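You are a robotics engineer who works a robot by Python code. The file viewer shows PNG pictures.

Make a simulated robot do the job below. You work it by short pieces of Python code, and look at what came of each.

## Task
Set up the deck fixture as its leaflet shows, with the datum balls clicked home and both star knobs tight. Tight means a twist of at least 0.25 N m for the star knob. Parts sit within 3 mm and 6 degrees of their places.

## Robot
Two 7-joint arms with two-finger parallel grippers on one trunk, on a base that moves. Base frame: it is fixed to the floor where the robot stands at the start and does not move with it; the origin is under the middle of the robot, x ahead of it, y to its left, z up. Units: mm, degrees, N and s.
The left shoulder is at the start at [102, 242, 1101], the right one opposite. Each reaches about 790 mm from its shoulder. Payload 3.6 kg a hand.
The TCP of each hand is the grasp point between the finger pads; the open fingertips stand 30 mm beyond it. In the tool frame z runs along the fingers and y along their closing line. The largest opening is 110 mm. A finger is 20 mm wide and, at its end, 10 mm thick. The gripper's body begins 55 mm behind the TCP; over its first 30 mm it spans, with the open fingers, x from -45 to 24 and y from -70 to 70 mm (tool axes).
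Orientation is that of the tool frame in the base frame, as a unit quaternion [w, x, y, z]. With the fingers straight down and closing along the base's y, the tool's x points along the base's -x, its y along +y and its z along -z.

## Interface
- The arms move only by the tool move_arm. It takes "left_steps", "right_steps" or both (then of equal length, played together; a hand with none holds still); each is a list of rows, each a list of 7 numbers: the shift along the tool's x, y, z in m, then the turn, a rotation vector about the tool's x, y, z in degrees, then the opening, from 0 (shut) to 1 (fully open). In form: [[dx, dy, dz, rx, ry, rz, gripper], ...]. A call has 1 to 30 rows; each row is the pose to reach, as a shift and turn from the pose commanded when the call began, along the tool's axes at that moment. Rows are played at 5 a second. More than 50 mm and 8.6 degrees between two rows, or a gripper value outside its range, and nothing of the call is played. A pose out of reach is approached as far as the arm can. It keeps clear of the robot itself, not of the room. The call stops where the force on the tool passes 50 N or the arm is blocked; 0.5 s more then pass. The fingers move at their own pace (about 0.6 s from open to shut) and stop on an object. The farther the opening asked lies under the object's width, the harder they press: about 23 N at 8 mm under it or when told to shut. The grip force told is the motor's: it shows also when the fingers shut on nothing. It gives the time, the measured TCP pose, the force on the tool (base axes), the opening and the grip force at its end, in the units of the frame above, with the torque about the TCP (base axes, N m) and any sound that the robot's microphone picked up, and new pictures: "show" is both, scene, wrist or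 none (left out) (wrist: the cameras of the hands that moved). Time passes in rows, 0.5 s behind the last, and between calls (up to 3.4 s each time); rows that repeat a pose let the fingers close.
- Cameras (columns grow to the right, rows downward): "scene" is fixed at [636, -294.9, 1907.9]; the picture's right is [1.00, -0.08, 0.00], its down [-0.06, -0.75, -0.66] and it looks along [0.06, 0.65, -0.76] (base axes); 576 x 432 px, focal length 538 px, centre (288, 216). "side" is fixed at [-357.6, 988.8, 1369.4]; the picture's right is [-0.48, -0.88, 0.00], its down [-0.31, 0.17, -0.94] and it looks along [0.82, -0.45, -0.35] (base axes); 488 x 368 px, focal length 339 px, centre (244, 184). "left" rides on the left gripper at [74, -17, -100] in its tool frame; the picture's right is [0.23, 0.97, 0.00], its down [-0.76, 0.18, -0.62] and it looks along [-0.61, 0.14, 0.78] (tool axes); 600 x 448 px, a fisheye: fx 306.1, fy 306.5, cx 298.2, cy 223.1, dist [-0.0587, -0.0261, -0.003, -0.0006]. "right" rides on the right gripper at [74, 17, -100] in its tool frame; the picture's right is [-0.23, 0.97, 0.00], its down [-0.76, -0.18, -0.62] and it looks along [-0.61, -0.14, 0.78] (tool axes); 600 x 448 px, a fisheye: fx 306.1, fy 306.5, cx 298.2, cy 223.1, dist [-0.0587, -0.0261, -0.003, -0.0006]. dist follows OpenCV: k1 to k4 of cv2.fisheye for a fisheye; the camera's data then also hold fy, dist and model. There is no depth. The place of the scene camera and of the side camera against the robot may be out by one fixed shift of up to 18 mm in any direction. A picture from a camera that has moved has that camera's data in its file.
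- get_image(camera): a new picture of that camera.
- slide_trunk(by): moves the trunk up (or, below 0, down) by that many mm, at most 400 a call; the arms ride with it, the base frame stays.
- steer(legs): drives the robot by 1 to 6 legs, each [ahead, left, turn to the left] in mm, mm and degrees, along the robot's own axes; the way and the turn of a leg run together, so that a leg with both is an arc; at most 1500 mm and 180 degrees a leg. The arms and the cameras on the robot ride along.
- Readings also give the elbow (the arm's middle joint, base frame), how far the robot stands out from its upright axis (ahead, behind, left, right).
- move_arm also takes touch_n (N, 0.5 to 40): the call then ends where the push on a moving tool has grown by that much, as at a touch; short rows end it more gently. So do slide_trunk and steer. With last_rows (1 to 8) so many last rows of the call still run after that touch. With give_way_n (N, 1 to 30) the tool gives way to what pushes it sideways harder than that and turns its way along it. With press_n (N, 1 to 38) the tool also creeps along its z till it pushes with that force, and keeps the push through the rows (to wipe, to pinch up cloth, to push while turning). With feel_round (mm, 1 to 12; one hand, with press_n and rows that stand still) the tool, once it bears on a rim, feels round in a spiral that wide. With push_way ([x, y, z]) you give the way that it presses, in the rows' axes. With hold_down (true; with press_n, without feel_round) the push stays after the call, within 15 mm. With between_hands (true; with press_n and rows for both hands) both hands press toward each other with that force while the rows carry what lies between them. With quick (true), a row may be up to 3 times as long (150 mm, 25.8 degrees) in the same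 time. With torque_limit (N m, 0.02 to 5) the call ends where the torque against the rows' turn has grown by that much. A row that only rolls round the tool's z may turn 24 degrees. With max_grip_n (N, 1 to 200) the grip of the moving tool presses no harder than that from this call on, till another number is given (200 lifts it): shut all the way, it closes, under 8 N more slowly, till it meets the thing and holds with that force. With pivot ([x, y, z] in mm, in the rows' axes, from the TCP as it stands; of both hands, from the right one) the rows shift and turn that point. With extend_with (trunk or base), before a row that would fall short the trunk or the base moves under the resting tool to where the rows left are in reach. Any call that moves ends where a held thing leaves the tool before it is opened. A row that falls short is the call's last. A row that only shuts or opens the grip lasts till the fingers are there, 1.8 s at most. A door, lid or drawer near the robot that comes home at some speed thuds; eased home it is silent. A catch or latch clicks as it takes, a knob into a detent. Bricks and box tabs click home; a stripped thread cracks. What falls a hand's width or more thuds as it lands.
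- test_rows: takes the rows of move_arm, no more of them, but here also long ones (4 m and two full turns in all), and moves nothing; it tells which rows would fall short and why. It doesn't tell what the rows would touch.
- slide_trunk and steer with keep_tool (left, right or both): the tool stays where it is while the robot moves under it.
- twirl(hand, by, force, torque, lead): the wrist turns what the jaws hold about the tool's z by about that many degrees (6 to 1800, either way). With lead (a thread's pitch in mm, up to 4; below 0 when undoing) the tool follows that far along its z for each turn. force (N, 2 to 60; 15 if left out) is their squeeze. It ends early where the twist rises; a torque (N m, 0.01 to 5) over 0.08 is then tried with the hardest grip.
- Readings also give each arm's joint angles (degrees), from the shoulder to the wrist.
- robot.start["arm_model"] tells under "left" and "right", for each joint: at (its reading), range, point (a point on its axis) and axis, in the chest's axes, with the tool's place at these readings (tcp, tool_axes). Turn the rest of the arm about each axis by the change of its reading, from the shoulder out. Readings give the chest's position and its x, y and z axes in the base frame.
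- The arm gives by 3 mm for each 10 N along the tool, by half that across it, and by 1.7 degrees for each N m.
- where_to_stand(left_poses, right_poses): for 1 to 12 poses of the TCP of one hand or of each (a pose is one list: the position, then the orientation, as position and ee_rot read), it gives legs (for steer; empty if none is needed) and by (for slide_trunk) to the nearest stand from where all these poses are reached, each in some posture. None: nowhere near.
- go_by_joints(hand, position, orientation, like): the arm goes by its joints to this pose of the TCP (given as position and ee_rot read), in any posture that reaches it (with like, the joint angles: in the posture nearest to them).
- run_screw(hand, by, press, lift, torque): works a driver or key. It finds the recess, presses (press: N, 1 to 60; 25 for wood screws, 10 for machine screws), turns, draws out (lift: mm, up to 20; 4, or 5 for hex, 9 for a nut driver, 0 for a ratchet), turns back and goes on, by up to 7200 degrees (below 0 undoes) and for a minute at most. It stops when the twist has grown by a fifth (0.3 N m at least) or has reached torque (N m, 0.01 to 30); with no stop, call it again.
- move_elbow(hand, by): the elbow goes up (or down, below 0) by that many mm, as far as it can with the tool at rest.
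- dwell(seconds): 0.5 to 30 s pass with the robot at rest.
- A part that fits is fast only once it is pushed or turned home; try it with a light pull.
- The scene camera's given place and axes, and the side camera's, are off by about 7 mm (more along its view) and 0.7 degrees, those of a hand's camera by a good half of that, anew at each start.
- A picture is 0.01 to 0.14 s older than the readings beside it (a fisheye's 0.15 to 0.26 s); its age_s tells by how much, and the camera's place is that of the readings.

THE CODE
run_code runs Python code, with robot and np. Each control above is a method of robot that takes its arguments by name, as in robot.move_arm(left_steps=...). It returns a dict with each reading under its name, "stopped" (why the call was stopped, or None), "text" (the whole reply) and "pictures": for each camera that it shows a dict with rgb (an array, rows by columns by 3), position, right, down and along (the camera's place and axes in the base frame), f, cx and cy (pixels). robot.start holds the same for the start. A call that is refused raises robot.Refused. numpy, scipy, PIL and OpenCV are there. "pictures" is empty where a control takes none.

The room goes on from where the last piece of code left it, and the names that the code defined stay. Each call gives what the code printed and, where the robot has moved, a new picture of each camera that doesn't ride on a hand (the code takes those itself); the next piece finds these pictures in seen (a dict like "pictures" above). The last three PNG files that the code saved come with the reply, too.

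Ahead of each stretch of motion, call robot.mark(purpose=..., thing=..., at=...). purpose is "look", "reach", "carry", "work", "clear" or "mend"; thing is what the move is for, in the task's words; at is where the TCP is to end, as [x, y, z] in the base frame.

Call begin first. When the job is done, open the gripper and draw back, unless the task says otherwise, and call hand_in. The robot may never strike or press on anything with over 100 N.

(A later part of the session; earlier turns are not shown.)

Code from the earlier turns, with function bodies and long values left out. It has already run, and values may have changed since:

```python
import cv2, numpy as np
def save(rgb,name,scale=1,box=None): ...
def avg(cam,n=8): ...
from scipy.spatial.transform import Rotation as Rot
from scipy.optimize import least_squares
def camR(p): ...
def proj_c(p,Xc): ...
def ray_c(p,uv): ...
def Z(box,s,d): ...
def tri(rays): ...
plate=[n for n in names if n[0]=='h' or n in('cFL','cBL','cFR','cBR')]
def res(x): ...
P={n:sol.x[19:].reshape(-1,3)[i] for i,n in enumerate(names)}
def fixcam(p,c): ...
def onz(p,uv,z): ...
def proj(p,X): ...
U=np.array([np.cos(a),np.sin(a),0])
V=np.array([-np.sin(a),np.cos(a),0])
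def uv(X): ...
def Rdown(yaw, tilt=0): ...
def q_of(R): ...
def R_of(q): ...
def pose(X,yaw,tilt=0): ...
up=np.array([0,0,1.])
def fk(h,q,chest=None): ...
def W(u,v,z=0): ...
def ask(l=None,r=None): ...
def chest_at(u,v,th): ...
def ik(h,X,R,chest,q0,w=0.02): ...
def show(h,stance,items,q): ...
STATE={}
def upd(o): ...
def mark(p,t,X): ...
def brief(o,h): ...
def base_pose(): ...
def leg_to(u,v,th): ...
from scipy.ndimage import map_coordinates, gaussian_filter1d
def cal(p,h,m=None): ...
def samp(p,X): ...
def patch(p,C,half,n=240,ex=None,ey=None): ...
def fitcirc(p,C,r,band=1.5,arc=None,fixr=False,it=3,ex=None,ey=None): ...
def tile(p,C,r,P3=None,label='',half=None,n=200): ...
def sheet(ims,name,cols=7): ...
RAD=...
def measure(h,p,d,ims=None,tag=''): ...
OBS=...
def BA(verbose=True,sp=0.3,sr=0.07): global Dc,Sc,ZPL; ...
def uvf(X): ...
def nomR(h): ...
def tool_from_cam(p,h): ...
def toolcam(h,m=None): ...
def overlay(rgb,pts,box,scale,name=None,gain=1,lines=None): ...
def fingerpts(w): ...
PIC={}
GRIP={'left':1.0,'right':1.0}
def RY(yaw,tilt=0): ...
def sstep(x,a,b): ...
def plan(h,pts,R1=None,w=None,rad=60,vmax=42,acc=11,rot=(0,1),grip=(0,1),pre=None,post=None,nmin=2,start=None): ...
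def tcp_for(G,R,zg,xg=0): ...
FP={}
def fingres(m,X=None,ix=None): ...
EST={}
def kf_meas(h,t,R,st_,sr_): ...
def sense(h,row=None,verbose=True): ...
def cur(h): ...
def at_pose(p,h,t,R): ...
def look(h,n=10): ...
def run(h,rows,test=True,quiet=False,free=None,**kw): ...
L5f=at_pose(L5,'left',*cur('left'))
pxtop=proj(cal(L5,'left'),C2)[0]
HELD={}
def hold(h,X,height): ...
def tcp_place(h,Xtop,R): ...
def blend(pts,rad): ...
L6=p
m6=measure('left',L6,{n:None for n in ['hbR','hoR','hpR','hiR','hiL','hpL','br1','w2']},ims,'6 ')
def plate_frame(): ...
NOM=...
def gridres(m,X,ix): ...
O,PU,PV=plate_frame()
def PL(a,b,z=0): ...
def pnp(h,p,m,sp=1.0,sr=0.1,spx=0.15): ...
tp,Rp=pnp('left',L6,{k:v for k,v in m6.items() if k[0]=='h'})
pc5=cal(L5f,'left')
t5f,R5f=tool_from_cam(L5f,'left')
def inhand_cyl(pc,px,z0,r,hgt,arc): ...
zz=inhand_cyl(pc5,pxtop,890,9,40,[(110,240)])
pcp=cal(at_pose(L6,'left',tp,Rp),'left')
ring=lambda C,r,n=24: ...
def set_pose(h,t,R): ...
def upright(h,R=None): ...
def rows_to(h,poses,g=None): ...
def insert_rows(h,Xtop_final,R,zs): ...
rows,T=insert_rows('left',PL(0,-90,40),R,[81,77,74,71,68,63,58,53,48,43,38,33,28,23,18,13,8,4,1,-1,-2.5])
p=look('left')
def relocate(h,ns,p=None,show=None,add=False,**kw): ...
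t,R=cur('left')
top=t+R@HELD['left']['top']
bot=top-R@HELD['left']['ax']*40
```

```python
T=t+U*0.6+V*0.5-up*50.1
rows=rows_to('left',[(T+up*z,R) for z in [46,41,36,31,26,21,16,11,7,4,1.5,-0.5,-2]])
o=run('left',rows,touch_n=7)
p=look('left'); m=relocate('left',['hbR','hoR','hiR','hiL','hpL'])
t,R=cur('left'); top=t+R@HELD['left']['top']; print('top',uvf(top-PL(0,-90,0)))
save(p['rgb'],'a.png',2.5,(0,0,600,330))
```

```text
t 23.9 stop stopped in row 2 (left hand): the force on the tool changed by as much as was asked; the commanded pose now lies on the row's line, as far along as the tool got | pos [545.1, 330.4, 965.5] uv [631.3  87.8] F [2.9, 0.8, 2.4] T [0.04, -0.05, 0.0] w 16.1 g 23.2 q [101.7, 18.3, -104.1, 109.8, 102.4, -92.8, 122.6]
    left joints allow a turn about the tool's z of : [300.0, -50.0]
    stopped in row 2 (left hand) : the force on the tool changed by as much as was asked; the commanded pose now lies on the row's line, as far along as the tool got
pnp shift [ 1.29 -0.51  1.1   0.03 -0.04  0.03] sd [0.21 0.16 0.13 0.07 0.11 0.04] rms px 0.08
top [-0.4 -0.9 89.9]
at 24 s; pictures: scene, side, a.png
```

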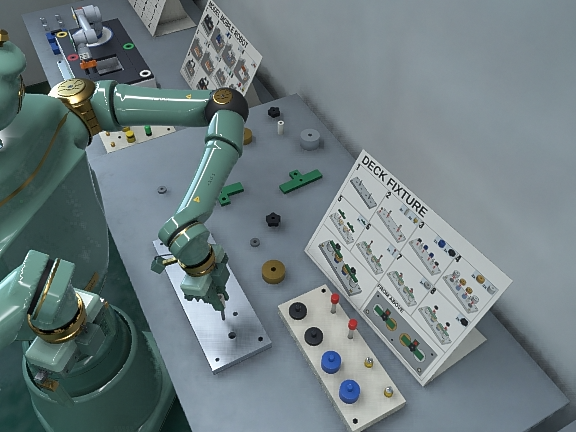

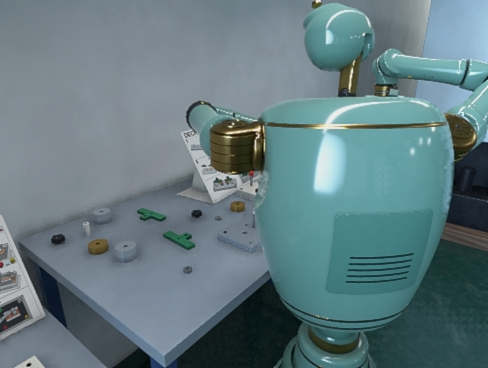

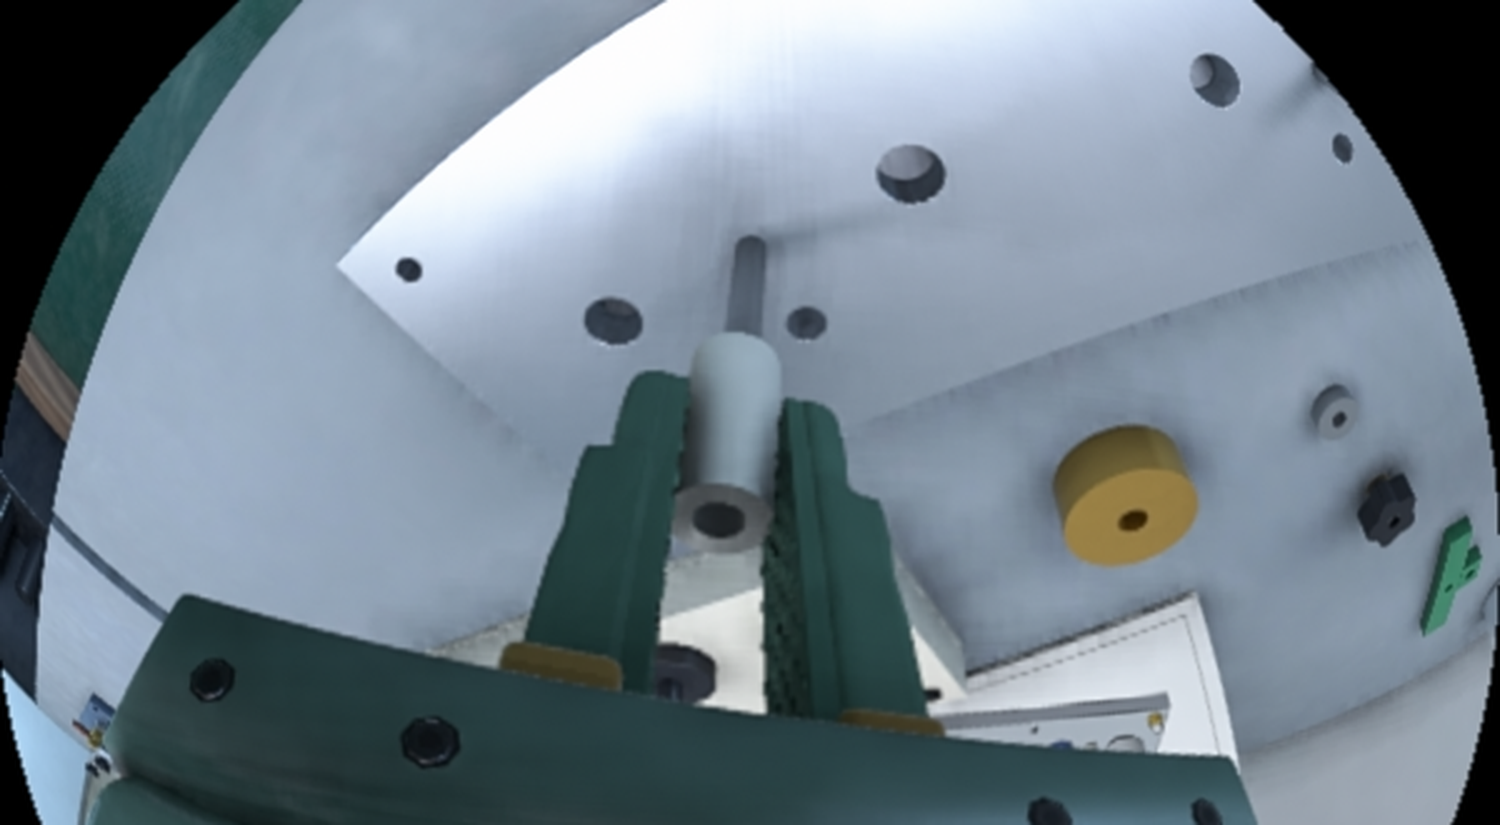

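```python
t,R=cur('left'); T=t+U*1.0+V*0.8-up*49.9
rows=rows_to('left',[(T+up*z,R) for z in [51,50.5,48.5,45,41,36,31,26,21,16,11,7,4,1.5,-0.5,-2]])
mark('mend','sleeve',T)
o=run('left',rows,touch_n=7)
p=look('left'); m=relocate('left',['hbR','hoR','hiR','hiL','hpL'])
t,R=cur('left'); top=t+R@HELD['left']['top']; print('top',uvf(top-PL(0,-90,0)))
save(p['rgb'],'a.png',2.5,(0,0,600,330))
```

```text
t 25.4 stop stopped in row 5 (left hand): the force on the tool changed by as much as was asked; the commanded pose now lies on the row's line, as far along as the tool got | pos [546.0, 331.6, 965.9] uv [632.6  88.6] F [0.9, -1.8, -0.3] T [-0.08, -0.08, 0.02] w 16.1 g 23.0 q [101.6, 18.8, -104.2, 110.2, 102.1, -92.5, 122.4]
    left joints allow a turn about the tool's z of : [300.0, -50.0]
    stopped in row 5 (left hand) : the force on the tool changed by as much as was asked; the commanded pose now lies on the row's line, as far along as the tool got
pnp shift [0.61 0.26 0.26 0.05 0.   0.06] sd [0.18 0.18 0.12 0.07 0.09 0.04] rms px 0.07
top [ 0.8  0.3 89.1]
at 25 s; pictures: scene, side, a.png
```

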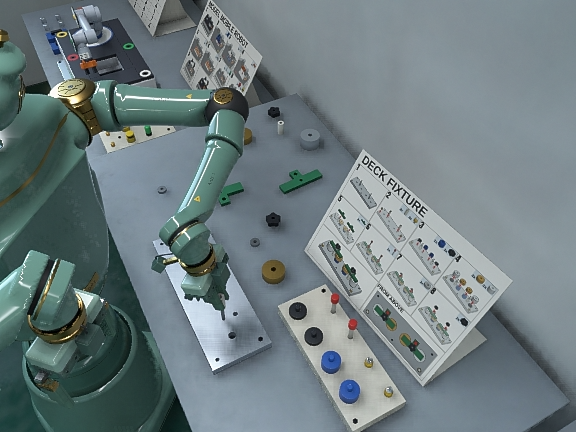

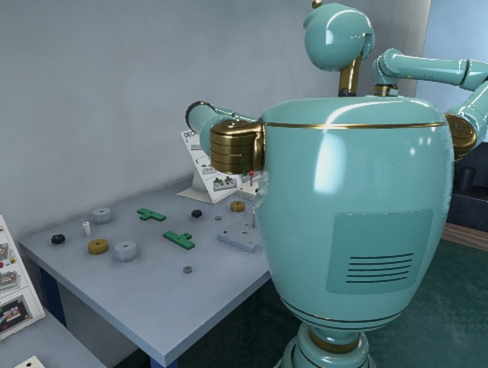

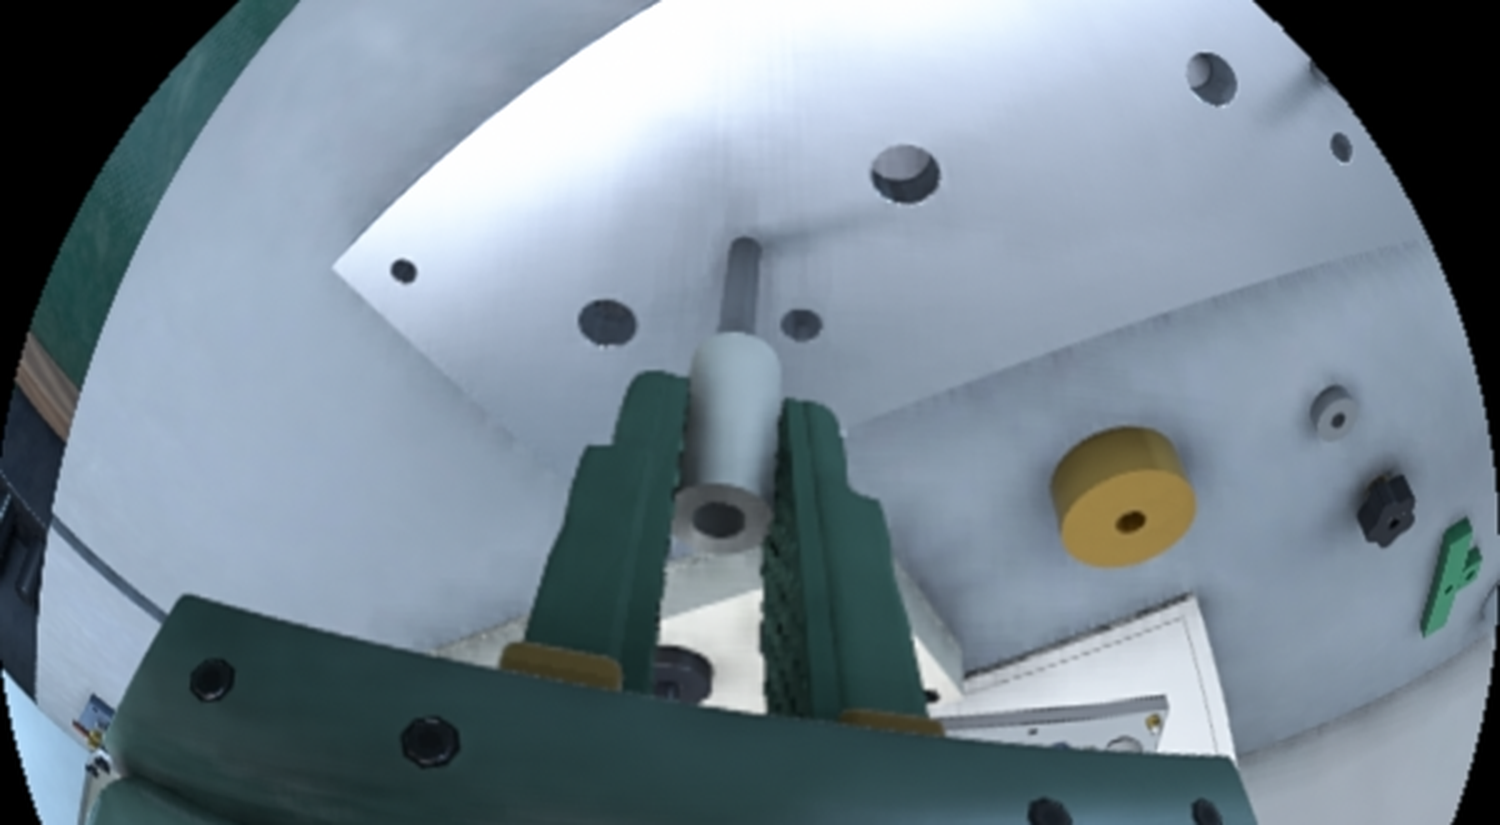

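```python
t,R=cur('left'); T=t+U*0.0-V*0.95-up*49.1
rows=rows_to('left',[(T+up*z,R) for z in [50.5,50,48.5,46,42,37,32,27,22,17,12,8,4,1.5,-0.5,-2]])
o=run('left',rows,touch_n=9)
p=look('left'); m=relocate('left',['hbR','hoR','hiR','hiL','hpL'])
t,R=cur('left'); top=t+R@HELD['left']['top']; print('top',uvf(top-PL(0,-90,0)))
save(p['rgb'],'a.png',2.5,(0,0,600,330))
```

```text
t 27.1 stop stopped in row 6 (left hand): the force on the tool changed by as much as was asked; the commanded pose now lies on the row's line, as far along as the tool got | pos [546.3, 331.2, 966.9] uv [632.8  88.1] F [-0.4, -0.1, 0.0] T [-0.02, 0.04, 0.02] w 16.1 g 23.1 q [101.7, 18.6, -104.2, 109.7, 102.4, -92.5, 122.1]
    left joints allow a turn about the tool's z of : [300.0, -50.0]
    stopped in row 6 (left hand) : the force on the tool changed by as much as was asked; the commanded pose now lies on the row's line, as far along as the tool got
pnp shift [ 0.54 -0.35 -0.79  0.03 -0.03 -0.04] sd [0.2  0.15 0.12 0.06 0.1  0.04] rms px 0.07
top [ 1.1 -0.6 89.3]
at 27 s; pictures: scene, side, a.png
```

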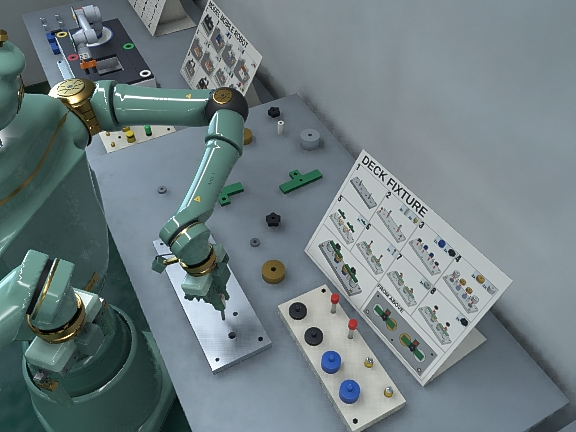

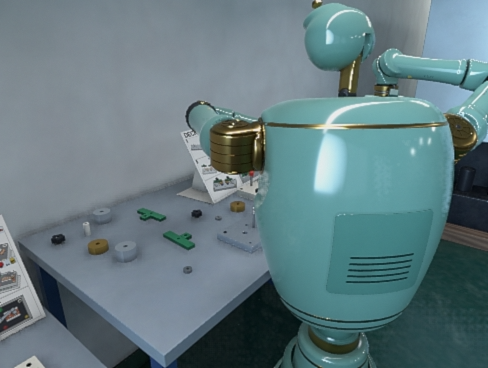

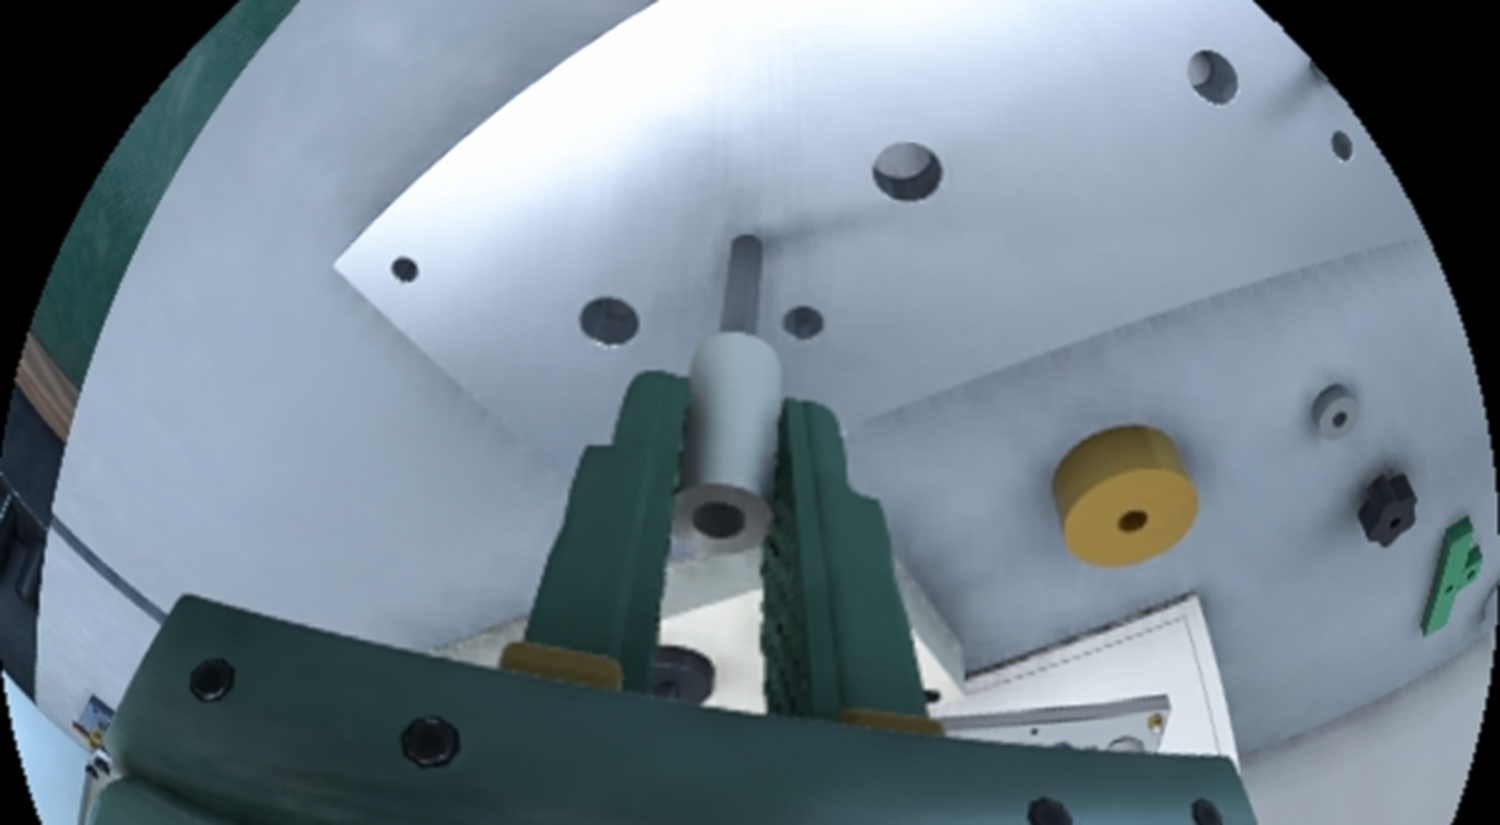

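```python
t,R=cur('left'); pw=[float(x) for x in R.T@(-up)]
mark('work','sleeve',t-up*49)
o=run('left',[[0,0,0,0,0,0,0]]*3,test=False,press_n=15,feel_round=1.5,push_way=pw)
print(o['text'][:600])
p=look('left'); m=relocate('left',['hbR','hoR','hiR','hiL','hpL'])
t,R=cur('left'); top=t+R@HELD['left']['top']; print('top',uvf(top-PL(0,-90,0)))
overlay(p['rgb'],proj(cal(at_pose(p,'left',t,R),'left'),[top]),(0,0,600,330),2.5,'a.png')
```

```text
t 47.4 stop None | pos [545.5, 332.7, 916.3] uv [632.6  89.8] F [-2.4, -2.9, 7.3] T [-0.03, 0.11, 0.01] w 16.1 g 22.4 q [95.5, 18.1, -107.0, 107.8, 93.7, -88.8, 121.6]
    left_mean force : [-0.21, -0.07, 6.5]
    right_mean force : [0.03, 0.01, -0.02]
    left joints allow a turn about the tool's z of : [290.0, -50.0]
    the left tool went since the first touch : [-0.3, 0.6, 0.0]
time: 47.4
left_position: [545.5, 332.7, 916.3]
left_ee_rot: [0.122, 0.188, 0.974, -0.025]
left_wrist_force: [-2.4, -2.9, 7.3]
left_mean force: [-0.21, -0.07, 6.5]
left_wrist_torque: [-0.03, 0.11, 0.01]
left_width: 16.1
left_gripper_force: 22.4
left_joint angles: [95.5, 18.1, -107.0, 107.8, 93.7, -88.8, 121.6]
left_elbow: [585.4, 613.0, 1186.1]
right_position: [366.3, 105.2, 1172.0]
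right_ee_rot: [0.0, 0.193, 0.981, -0.002]
right_wrist_force: [-0.1, -0.5, 0.8]
right_mean force: [0.03, 0.01, -0.02]
right_wrist_torque: [-0.03, 0.01, 0.02]
right_width: 109.8
right_gripper_force: 0.1
right_joint a
pnp shift [ 1.21 -0.96  0.19  0.06 -0.03 -0.64] sd [0.13 0.11 0.11 0.07 0.1  0.06] rms px 1.03
top [ 0.4 -0.  39.4]
at 47 s; pictures: scene, side, a.png
```

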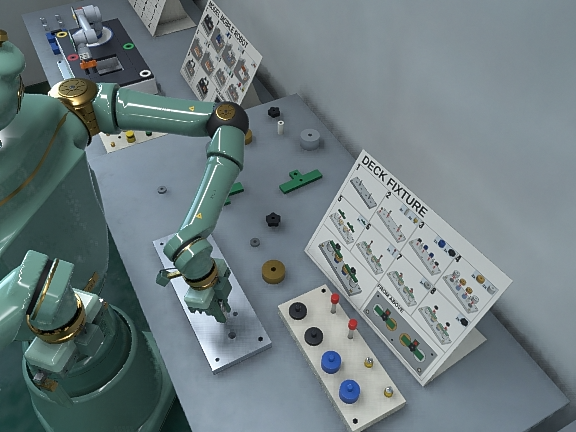

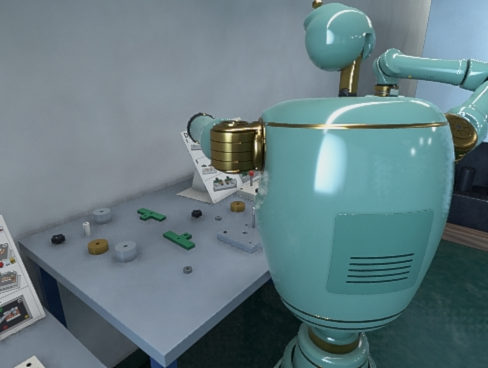

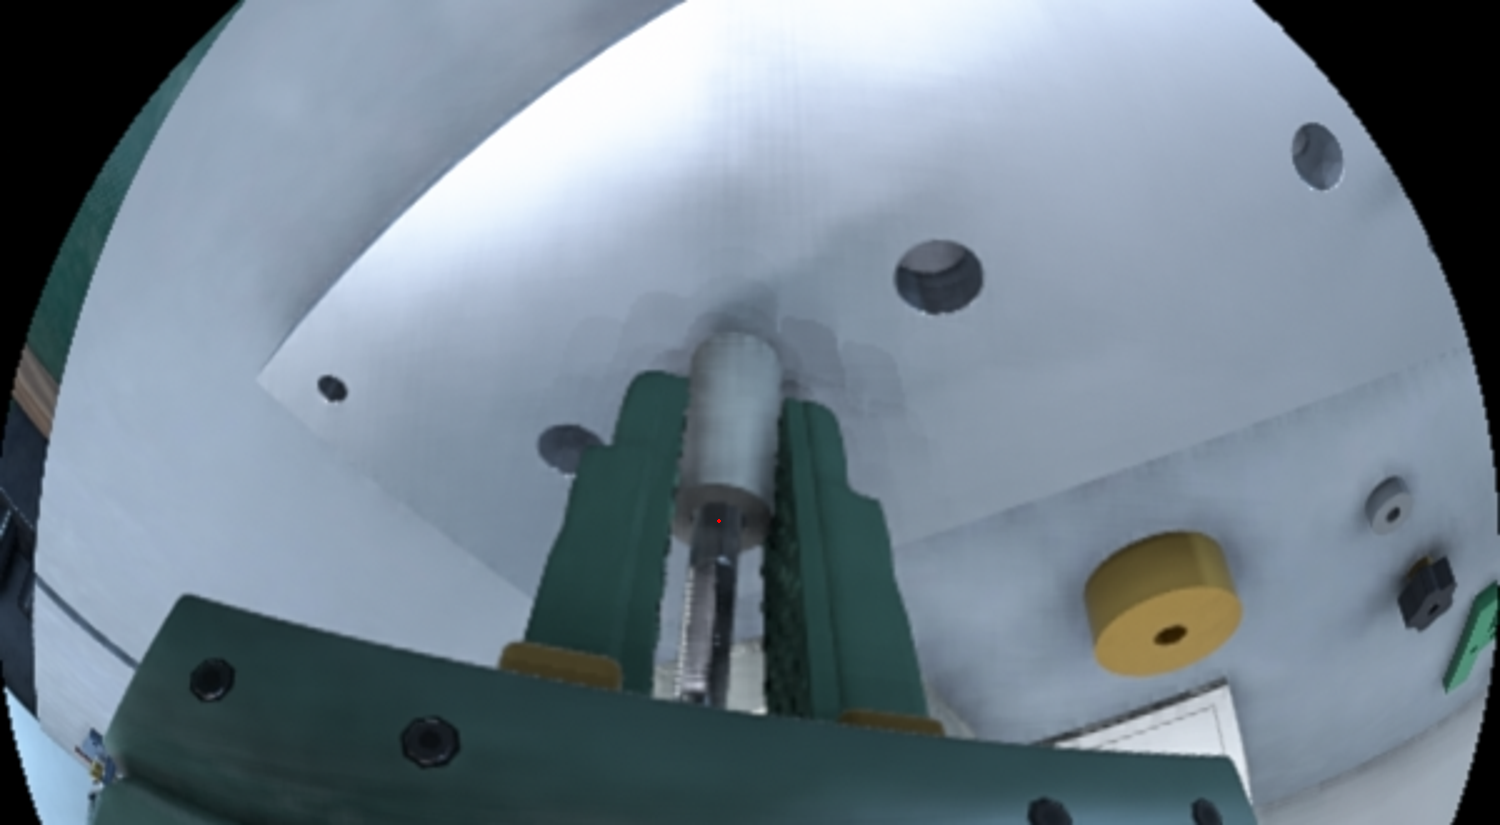

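```python
sense('left'); t0,_=cur('left')
R=RY(0,0); T=tcp_for(P['s1']+up*16,R,30)
rows=plan('left',[t0+up*125,W(860,350,1045),T+up*60,T],R,w=40,pre=[32],rad=[(45,90),120,(100,50)],rot=(.15,.9),grip=(.2,.6))
print(len(rows))
mark('clear','sleeve',t0+up*100)
mark('reach','sleeve',T)
o=run('left',rows,free=False)
p=look('left'); pc=cal(p,'left')
overlay(p['rgb'],proj(pc,[P[n] for n in('s1','g2','k2','br2','g1','c2','c2t')]),(0,0,600,330),2.5,'a.png')
```

```text
24
t 54.1 stop None | pos [721.0, 966.4, 935.0] uv [1044.5  602.4] F [-0.4, 0.2, 0.4] T [0.0, -0.03, -0.01] w 40.3 g 0.2 q [97.0, 85.3, -105.9, 62.9, 123.8, -89.9, 49.0]
    left joints allow a turn about the tool's z of : [220.0, -120.0]
at 54 s; pictures: scene, side, a.png
```

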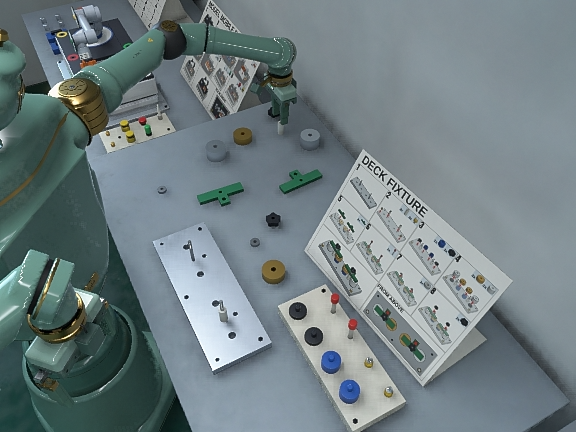

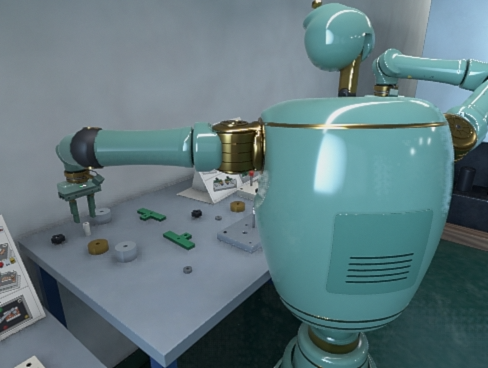

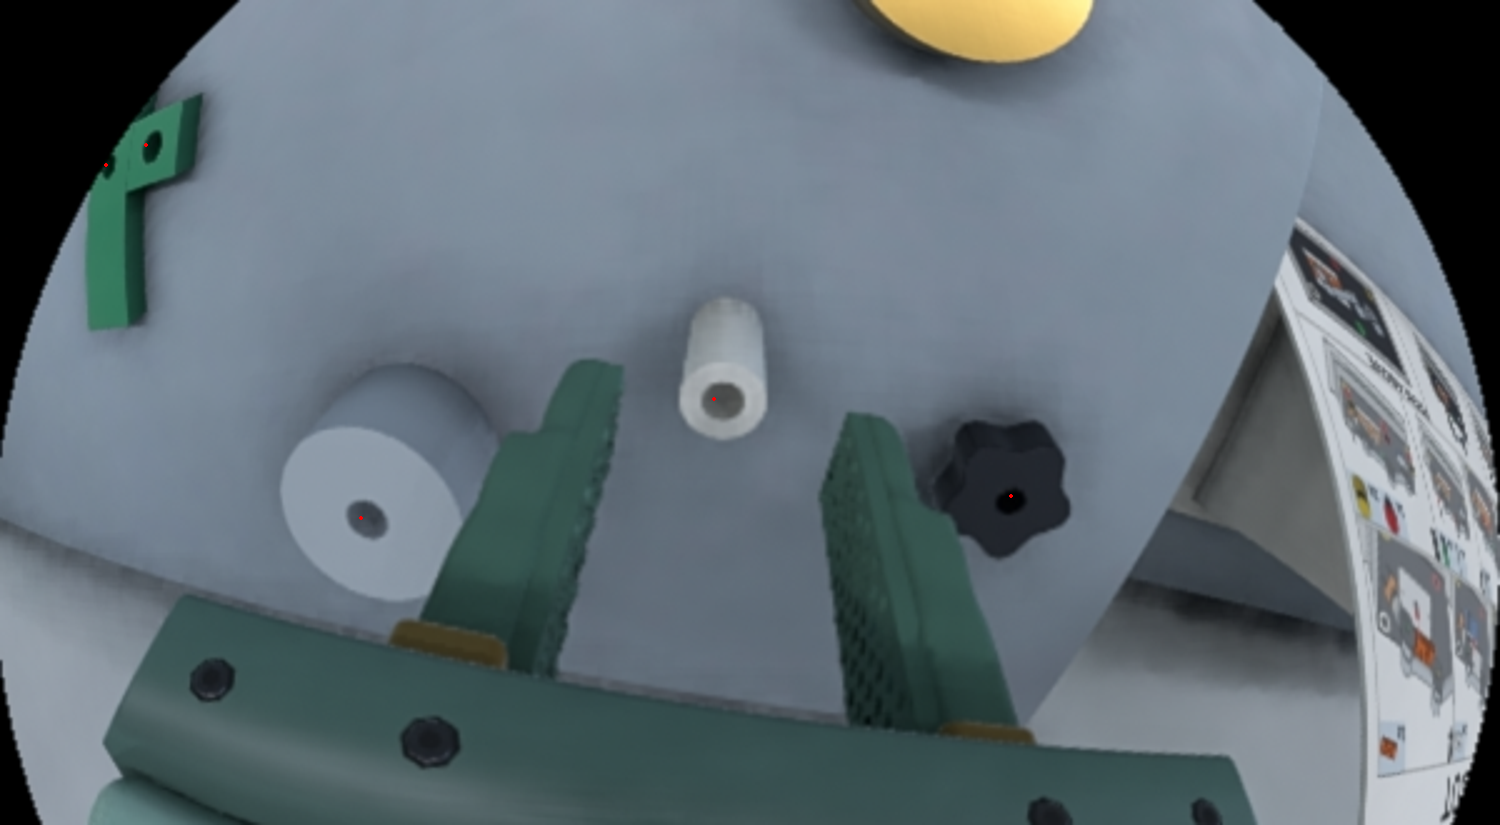

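```python
L8=p; ims=[]; RAD['s1']=4.4; RAD['k2']=4.2
m8=measure('left',L8,Z((0,0),2.5,dict(s1=(722,400),g2=(366,519),k2=(1010,501),c2t=(152,146))),ims)
OBS.append(dict(h='left',p=L8,o=m8,s=0.2))
zz=inhand_cyl(pc,m8['s1'],890,9,40,[(110,240)]); print('z by size / by foot',zz)
C=onz(pc,m8['s1'],np.mean([890.3,zz[0]-0.0,zz[1]])); print(uvf(C))
T=tcp_for(C-up*23,R,30)
rows=plan('left',[T],R,w=30,vmax=16,acc=8,post=[0])
mark('reach','sleeve',T)
o=run('left',rows)
p=look('left',12); pc=cal(p,'left'); t,Rt=cur('left')
C2,r,e,_=fitcirc(pc,C,4.4,band=2); ims.append(tile(pc,C2,r,half=14,label=f'{r:.2f}')); pxtop=proj(pc,C2)[0]
zz=inhand_cyl(pc,pxtop,890,9,40,[(110,240)]); print(uvf(C2),zz)
for z in (890.3,*zz): print((Rt.T@(onz(pc,pxtop,z)-t)).round(2))
sheet(ims,'a.png'); overlay(p['rgb'],proj(pc,[C2]),(190,85,400,290),4,'b.png',1.2)
```

```text
z by size / by foot (np.float64(890.4952121751177), np.float64(888.8014320960546))
[1046.5  601.6  889.9]
t 56.0 stop None | pos [723.4, 966.0, 897.4] uv [1046.5  601.1] F [0.2, 0.1, -0.5] T [0.02, 0.01, 0.01] w 16.8 g 22.7 q [90.7, 82.1, -107.6, 58.7, 125.9, -81.5, 43.3]
    left joints allow a turn about the tool's z of : [210.0, -130.0]
   vs cmd: read [ 0.3 -0.5  0.5] [-0.14  0.09  0.02] cam [ 1.7 -0.8  1.7] [-0.09 -0.09  0.07]
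[1046.   601.   889.9] (np.float64(889.0262191582683), np.float64(889.3549463324994))
[ 1.03 -0.13  7.13]
[0.18 0.01 8.41]
[ 0.4  -0.03  8.08]
at 56 s; pictures: scene, side, a.png, b.png
```

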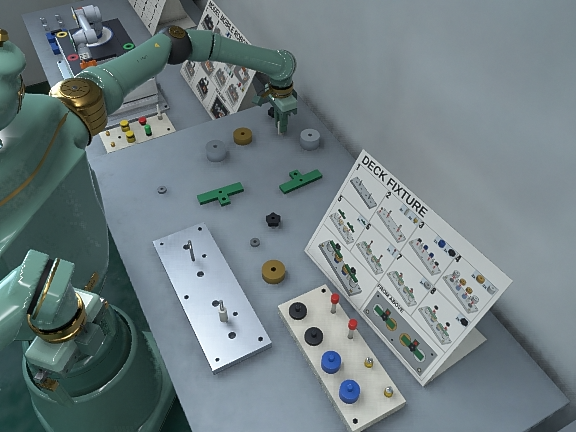

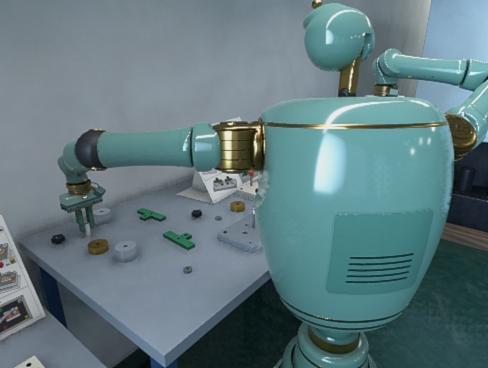

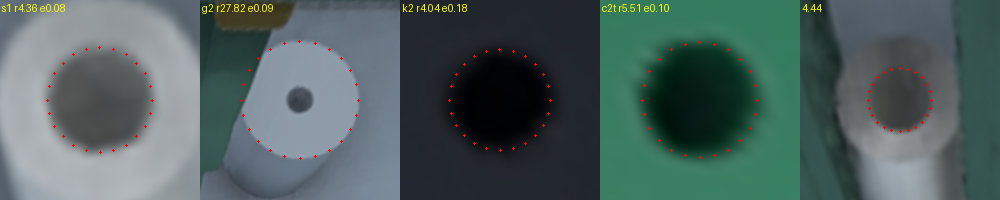

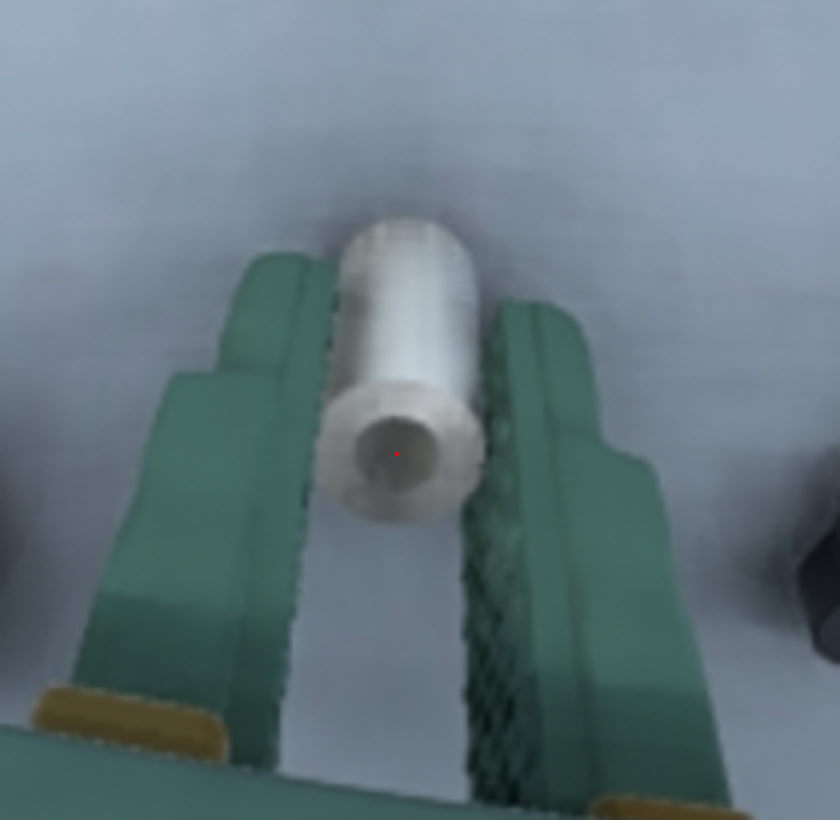

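```python
hold('left',onz(pc,pxtop,889.9),40)
R=upright('left',RY(-35,0)); T=tcp_place('left',PL(0,90,72+14+40),R); t0,_=cur('left')
rows=plan('left',[t0+up*115,T+up*30,T],R,rad=[(85,130),(90,30)],rot=(.15,.9))
print(len(rows))
mark('carry','sleeve',T)
o=run('left',rows)
p=look('left',16); pc=cal(p,'left'); t,Rt=cur('left'); top=t+Rt@HELD['left']['top']
overlay(p['rgb'],proj(pc,[P[n] for n in plate+['stR','sbR','stL','sbL','boF','boBL']]+[top]),(0,0,600,330),2.5,'a.png')
```

```text
held top in tool [ 0.77 -0.09  7.53]
19
t 60.1 stop None | pos [481.4, 494.0, 1005.8] uv [637.5 263.3] F [0.5, -0.3, 0.6] T [-0.02, 0.0, 0.02] w 16.8 g 23.0 q [103.5, 46.7, -98.1, 138.5, 121.5, -101.5, 133.6]
    left joints allow a turn about the tool's z of : [340.0, -60.0]
   vs cmd: read [ 1.1 -0.1  0.1] [-0.04  0.21 -0.01] cam [ 2.6 -0.8  0.9] [-0.08  0.14  0.06]
at 60 s; pictures: scene, side, a.png
```

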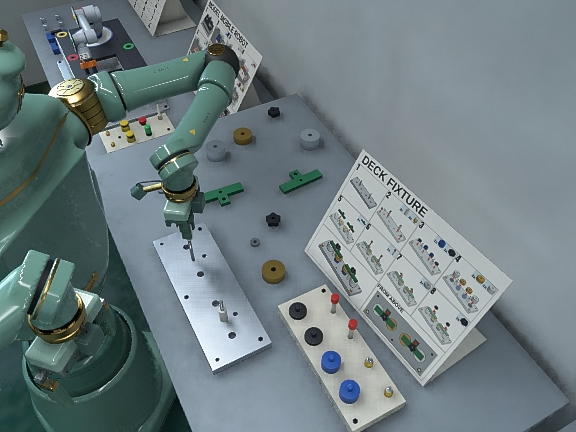

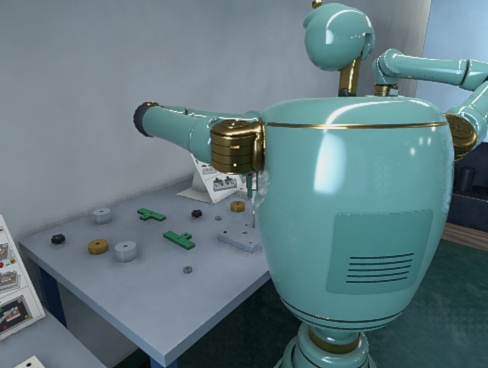

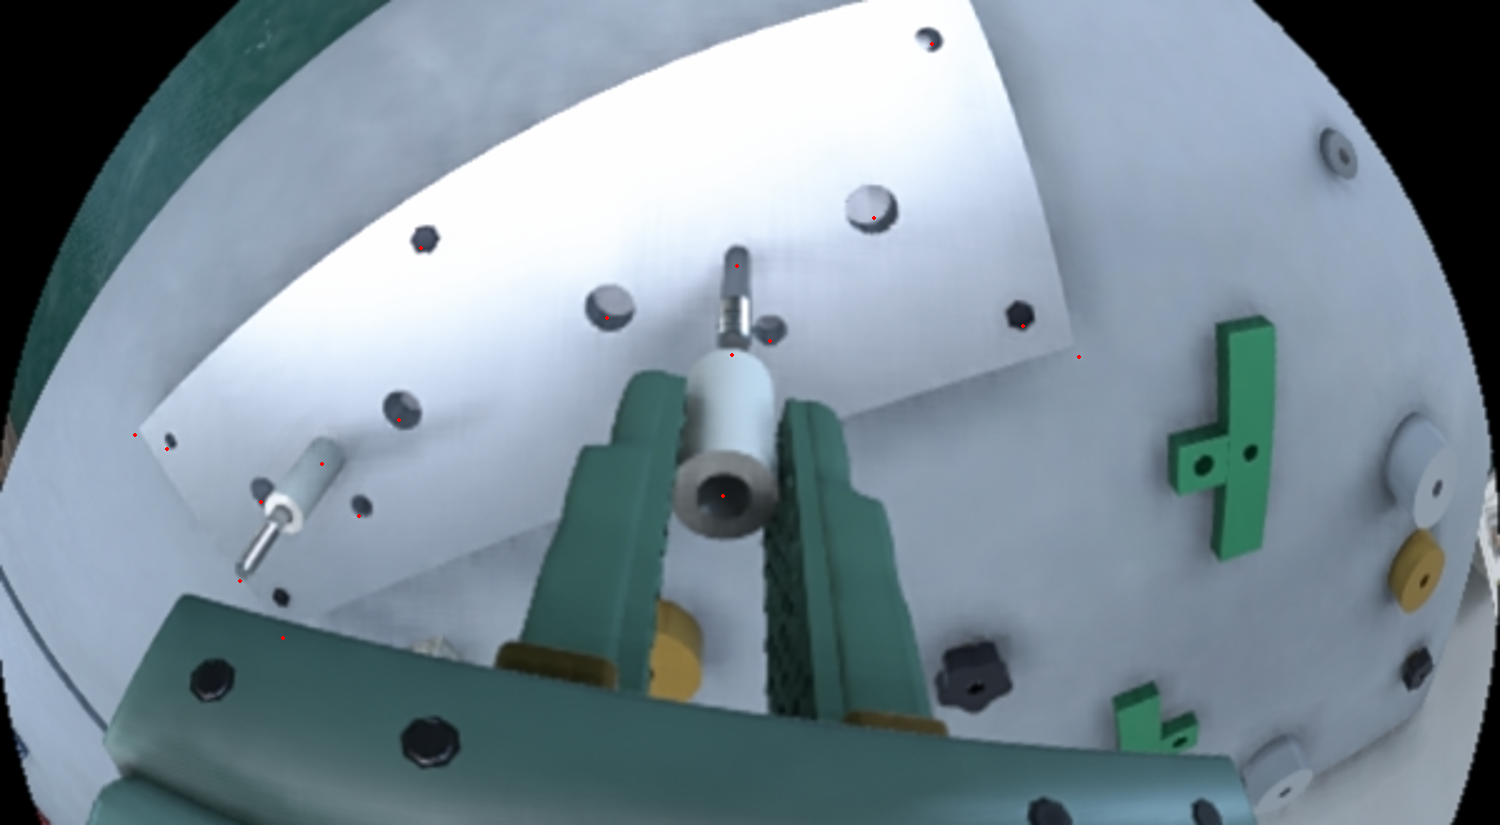

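```python
def coarse(h,p,ns,rng=6):
    """shift of the hand that best lays the circles of ns on edges"""
    pc=cal(p,h); g=cv2.GaussianBlur(p['rgb'].astype(np.float32),(0,0),1.0)
    G=np.sqrt(sum(cv2.Sobel(g[...,c],cv2.CV_32F,1,0)**2+cv2.Sobel(g[...,c],cv2.CV_32F,0,1)**2 for c in range(3)))**0.5
    X=np.concatenate([ring(P[n],RAD[n],20) for n in ns]); best=(-1,None)
    for dz in np.arange(-3,3.1,1.5):
        for dx in np.arange(-rng,rng+.1,.6):
            for dy in np.arange(-rng,rng+.1,.6):
                px=proj(pc,X-np.array([dx,dy,dz])); s=map_coordinates(G,[px[:,1]-.5,px[:,0]-.5],order=1).mean()
                if s>best[0]: best=(s,np.array([dx,dy,dz]))
    return best[1]
def relocate(h,ns,p=None,show=None,add=False,extra={},sp=2.0,sr=0.15):
    p=p or PIC[h]; t0,R0=tool_from_cam(p,h); d=coarse(h,p,ns)
    q=at_pose(p,h,t0+d,R0); ims=[]
    m=measure(h,q,{n:None for n in ns},ims)
    t,R=pnp(h,p,m,sp=sp,sr=sr); q=at_pose(p,h,t,R)
    res={n:np.linalg.norm(proj(cal(q,h),P[n])[0]-m[n]).round(2) for n in m}
    bad=[n for n in m if res[n]>0.7]
    if bad and len(m)-len(bad)>=3:
        print('drop',{n:float(res[n]) for n in bad}); m={n:v for n,v in m.items() if n not in bad}; t,R=pnp(h,p,m,sp=sp,sr=sr); q=at_pose(p,h,t,R)
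    set_pose(h,t,R); PIC[h+'_fix']=q
    m2=measure(h,q,extra,ims) if extra else {}
    if show: sheet(ims,show,8)
    if add: OBS.append(dict(h=h,p=p,o=m,s=0.15,o2=m2))
    return m
L9=p
m9=relocate('left',['hbL','hoL','hiL','hpL','hiR','hpR','hbR','boF','boBL','boBR'],show='a.png',add=True,extra=dict(c1=None,c1t=None,w1=None))
def report(h,X):
    t,R=cur(h); top=t+R@HELD[h]['top']; bot=top-R@HELD[h]['ax']*HELD[h]['hgt']
    print('axis',(R@HELD[h]['ax']).round(4),'bottom',uvf(bot-X),'top',uvf(top-X)); return top,bot
top,bot=report('left',PL(0,90,0))
overlay(L9['rgb'],proj(cal(PIC['left_fix'],'left'),ring(PL(0,90,0),4,12)+ring(PL(0,90,50),4,12)+ring(PL(0,90,72),4,12)+ring(bot,9)+ring(top,9)),(255,85,345,230),7,'b.png',1.0)
```

```text
pnp shift [ 1.71 -0.26  4.5   0.09 -0.09 -0.02] sd [0.29 0.22 0.22 0.08 0.11 0.03] rms px 0.13
axis [ 9.e-04 -7.e-04  1.e+00] bottom [ 2.6 -1.7 90.9] top [  2.6  -1.8 130.9]
at 60 s; pictures: a.png, b.png
```

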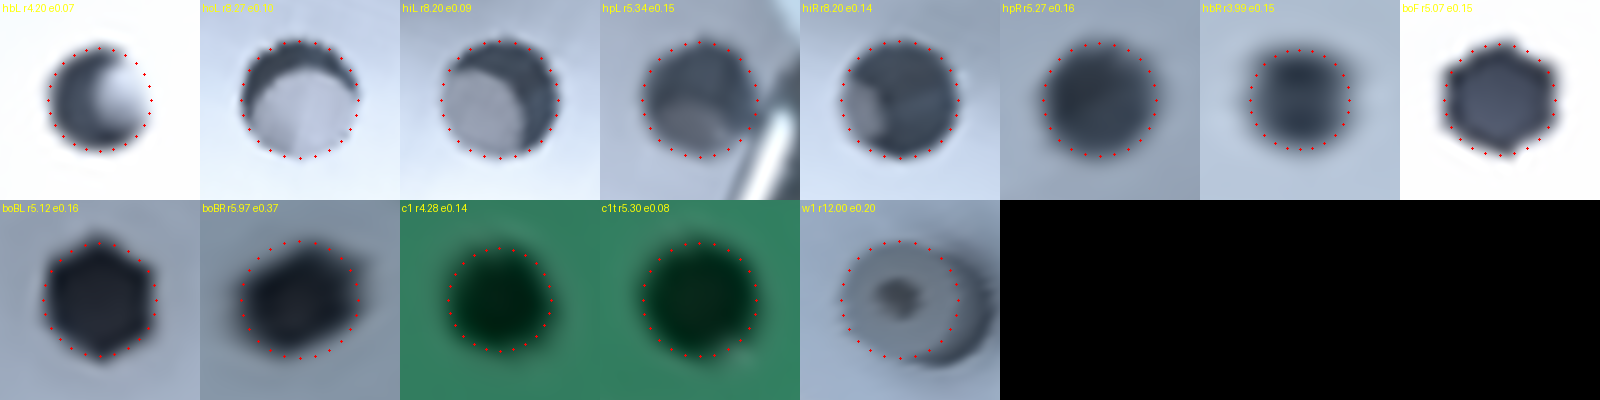

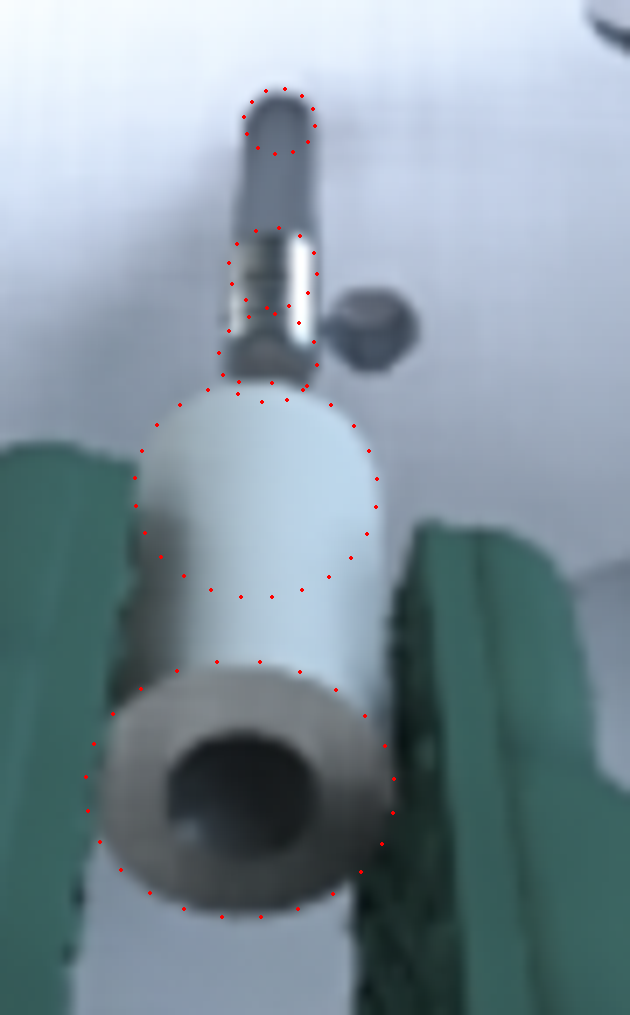

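```python
R=upright('left')
rows,T=insert_rows('left',PL(0,90,40),R,[86,81,78,75.5,73,69,64,59,55,52,50,48,46,42,37,32,27,22,17,12,8,4,1,-1,-2.5])
mark('carry','sleeve',T)
o=run('left',rows,touch_n=8)
p=look('left'); print('by readings',uvf(cur('left')[0]-T))
save(p['rgb'],'a.png',2.5,(0,0,600,330))
```

```text
t 61.7 stop stopped in row 5 (left hand): the force on the tool changed by as much as was asked; the commanded pose now lies on the row's line, as far along as the tool got | pos [477.7, 493.3, 993.6] uv [633.9 264.1] F [-0.3, -0.9, 2.1] T [-0.02, -0.03, 0.01] w 16.8 g 22.3 q [101.7, 46.2, -99.1, 138.9, 118.5, -100.7, 134.2]
    left joints allow a turn about the tool's z of : [340.0, -40.0]
    stopped in row 5 (left hand) : the force on the tool changed by as much as was asked; the commanded pose now lies on the row's line, as far along as the tool got
by readings [-2.5 -0.5 73.7]
at 62 s; pictures: scene, side, a.png
```

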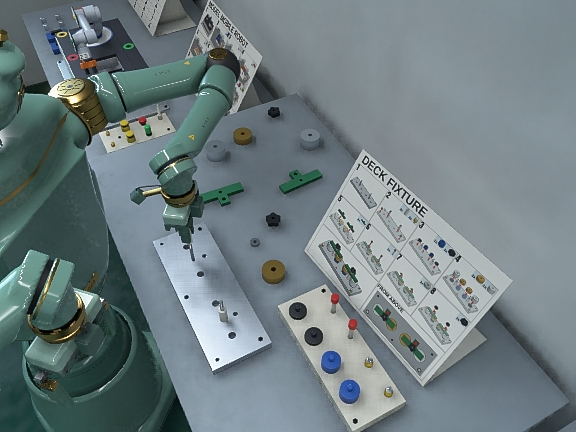

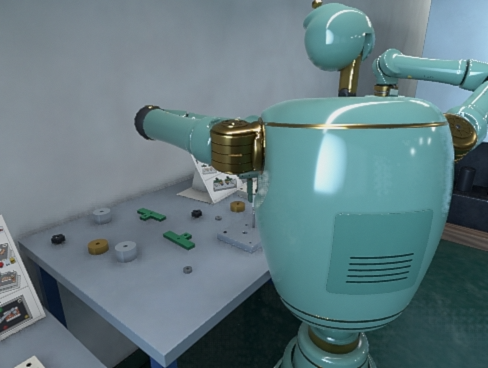

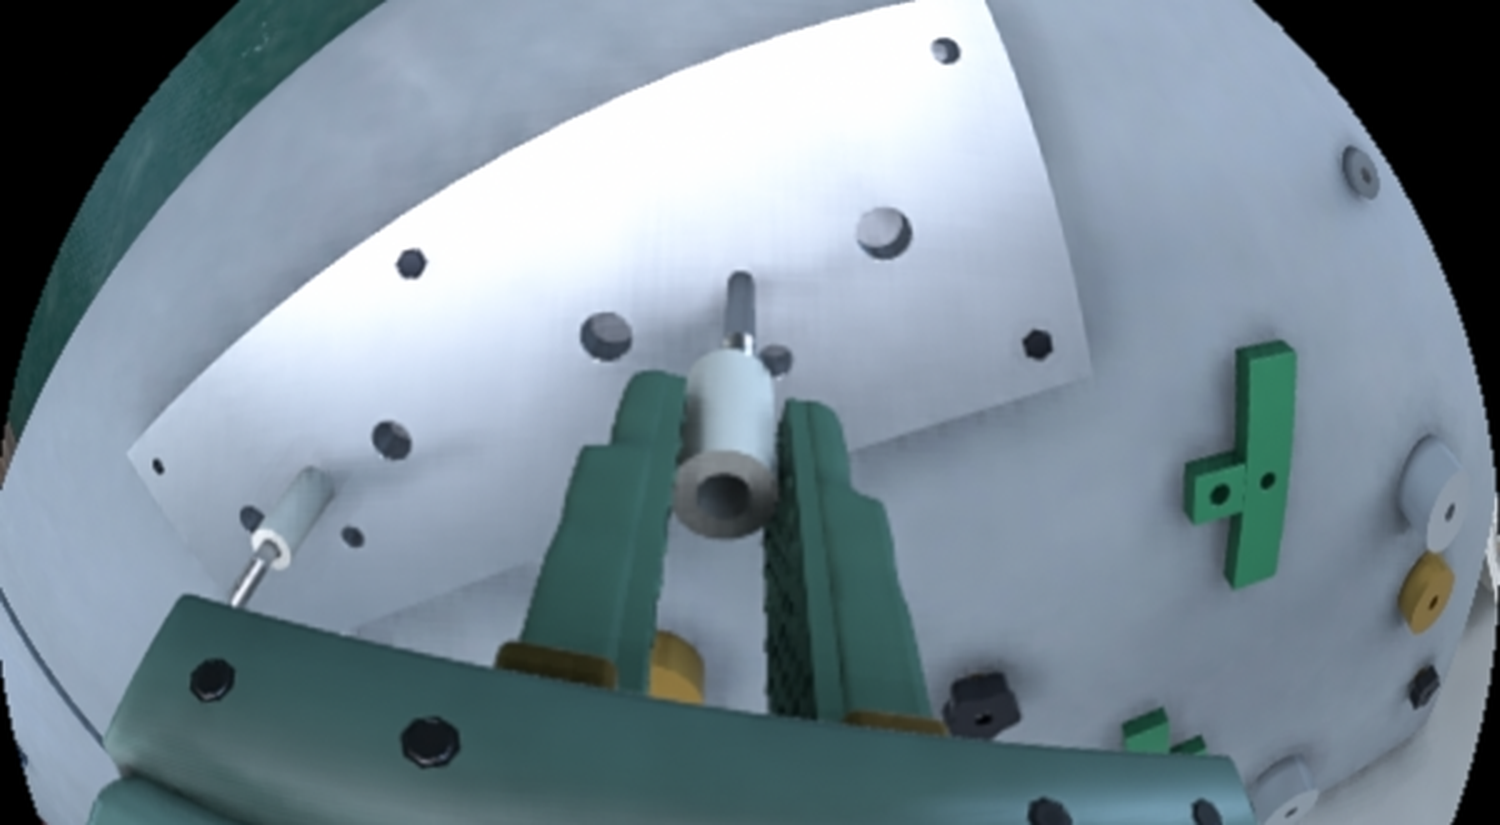

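```python
L10=p
m=relocate('left',['hbL','hoL','hiL','hiR','hpR','hbR','boF','boBL'],add=True)
top,bot=report('left',PL(0,90,0))
overlay(L10['rgb'],proj(cal(PIC['left_fix'],'left'),ring(PL(0,90,0),4,12)+ring(PL(0,90,50),4,12)+ring(bot,9)+ring(top,9)),(255,85,345,230),7,'b.png',1.0)
print(STATE['chest position'],STATE['robot x, y, heading'])
```

```text
pnp shift [ 1.29 -0.25  0.91  0.02 -0.07 -0.01] sd [0.28 0.2  0.2  0.08 0.12 0.04] rms px 0.13
axis [7.0e-04 1.3e-03 1.0e+00] bottom [-1.4 -1.3 74.7] top [ -1.4  -1.3 114.7]
[166.8, 449.0, 1206.1] [120.4, 468.5, -22.3]
at 62 s; pictures: b.png
```

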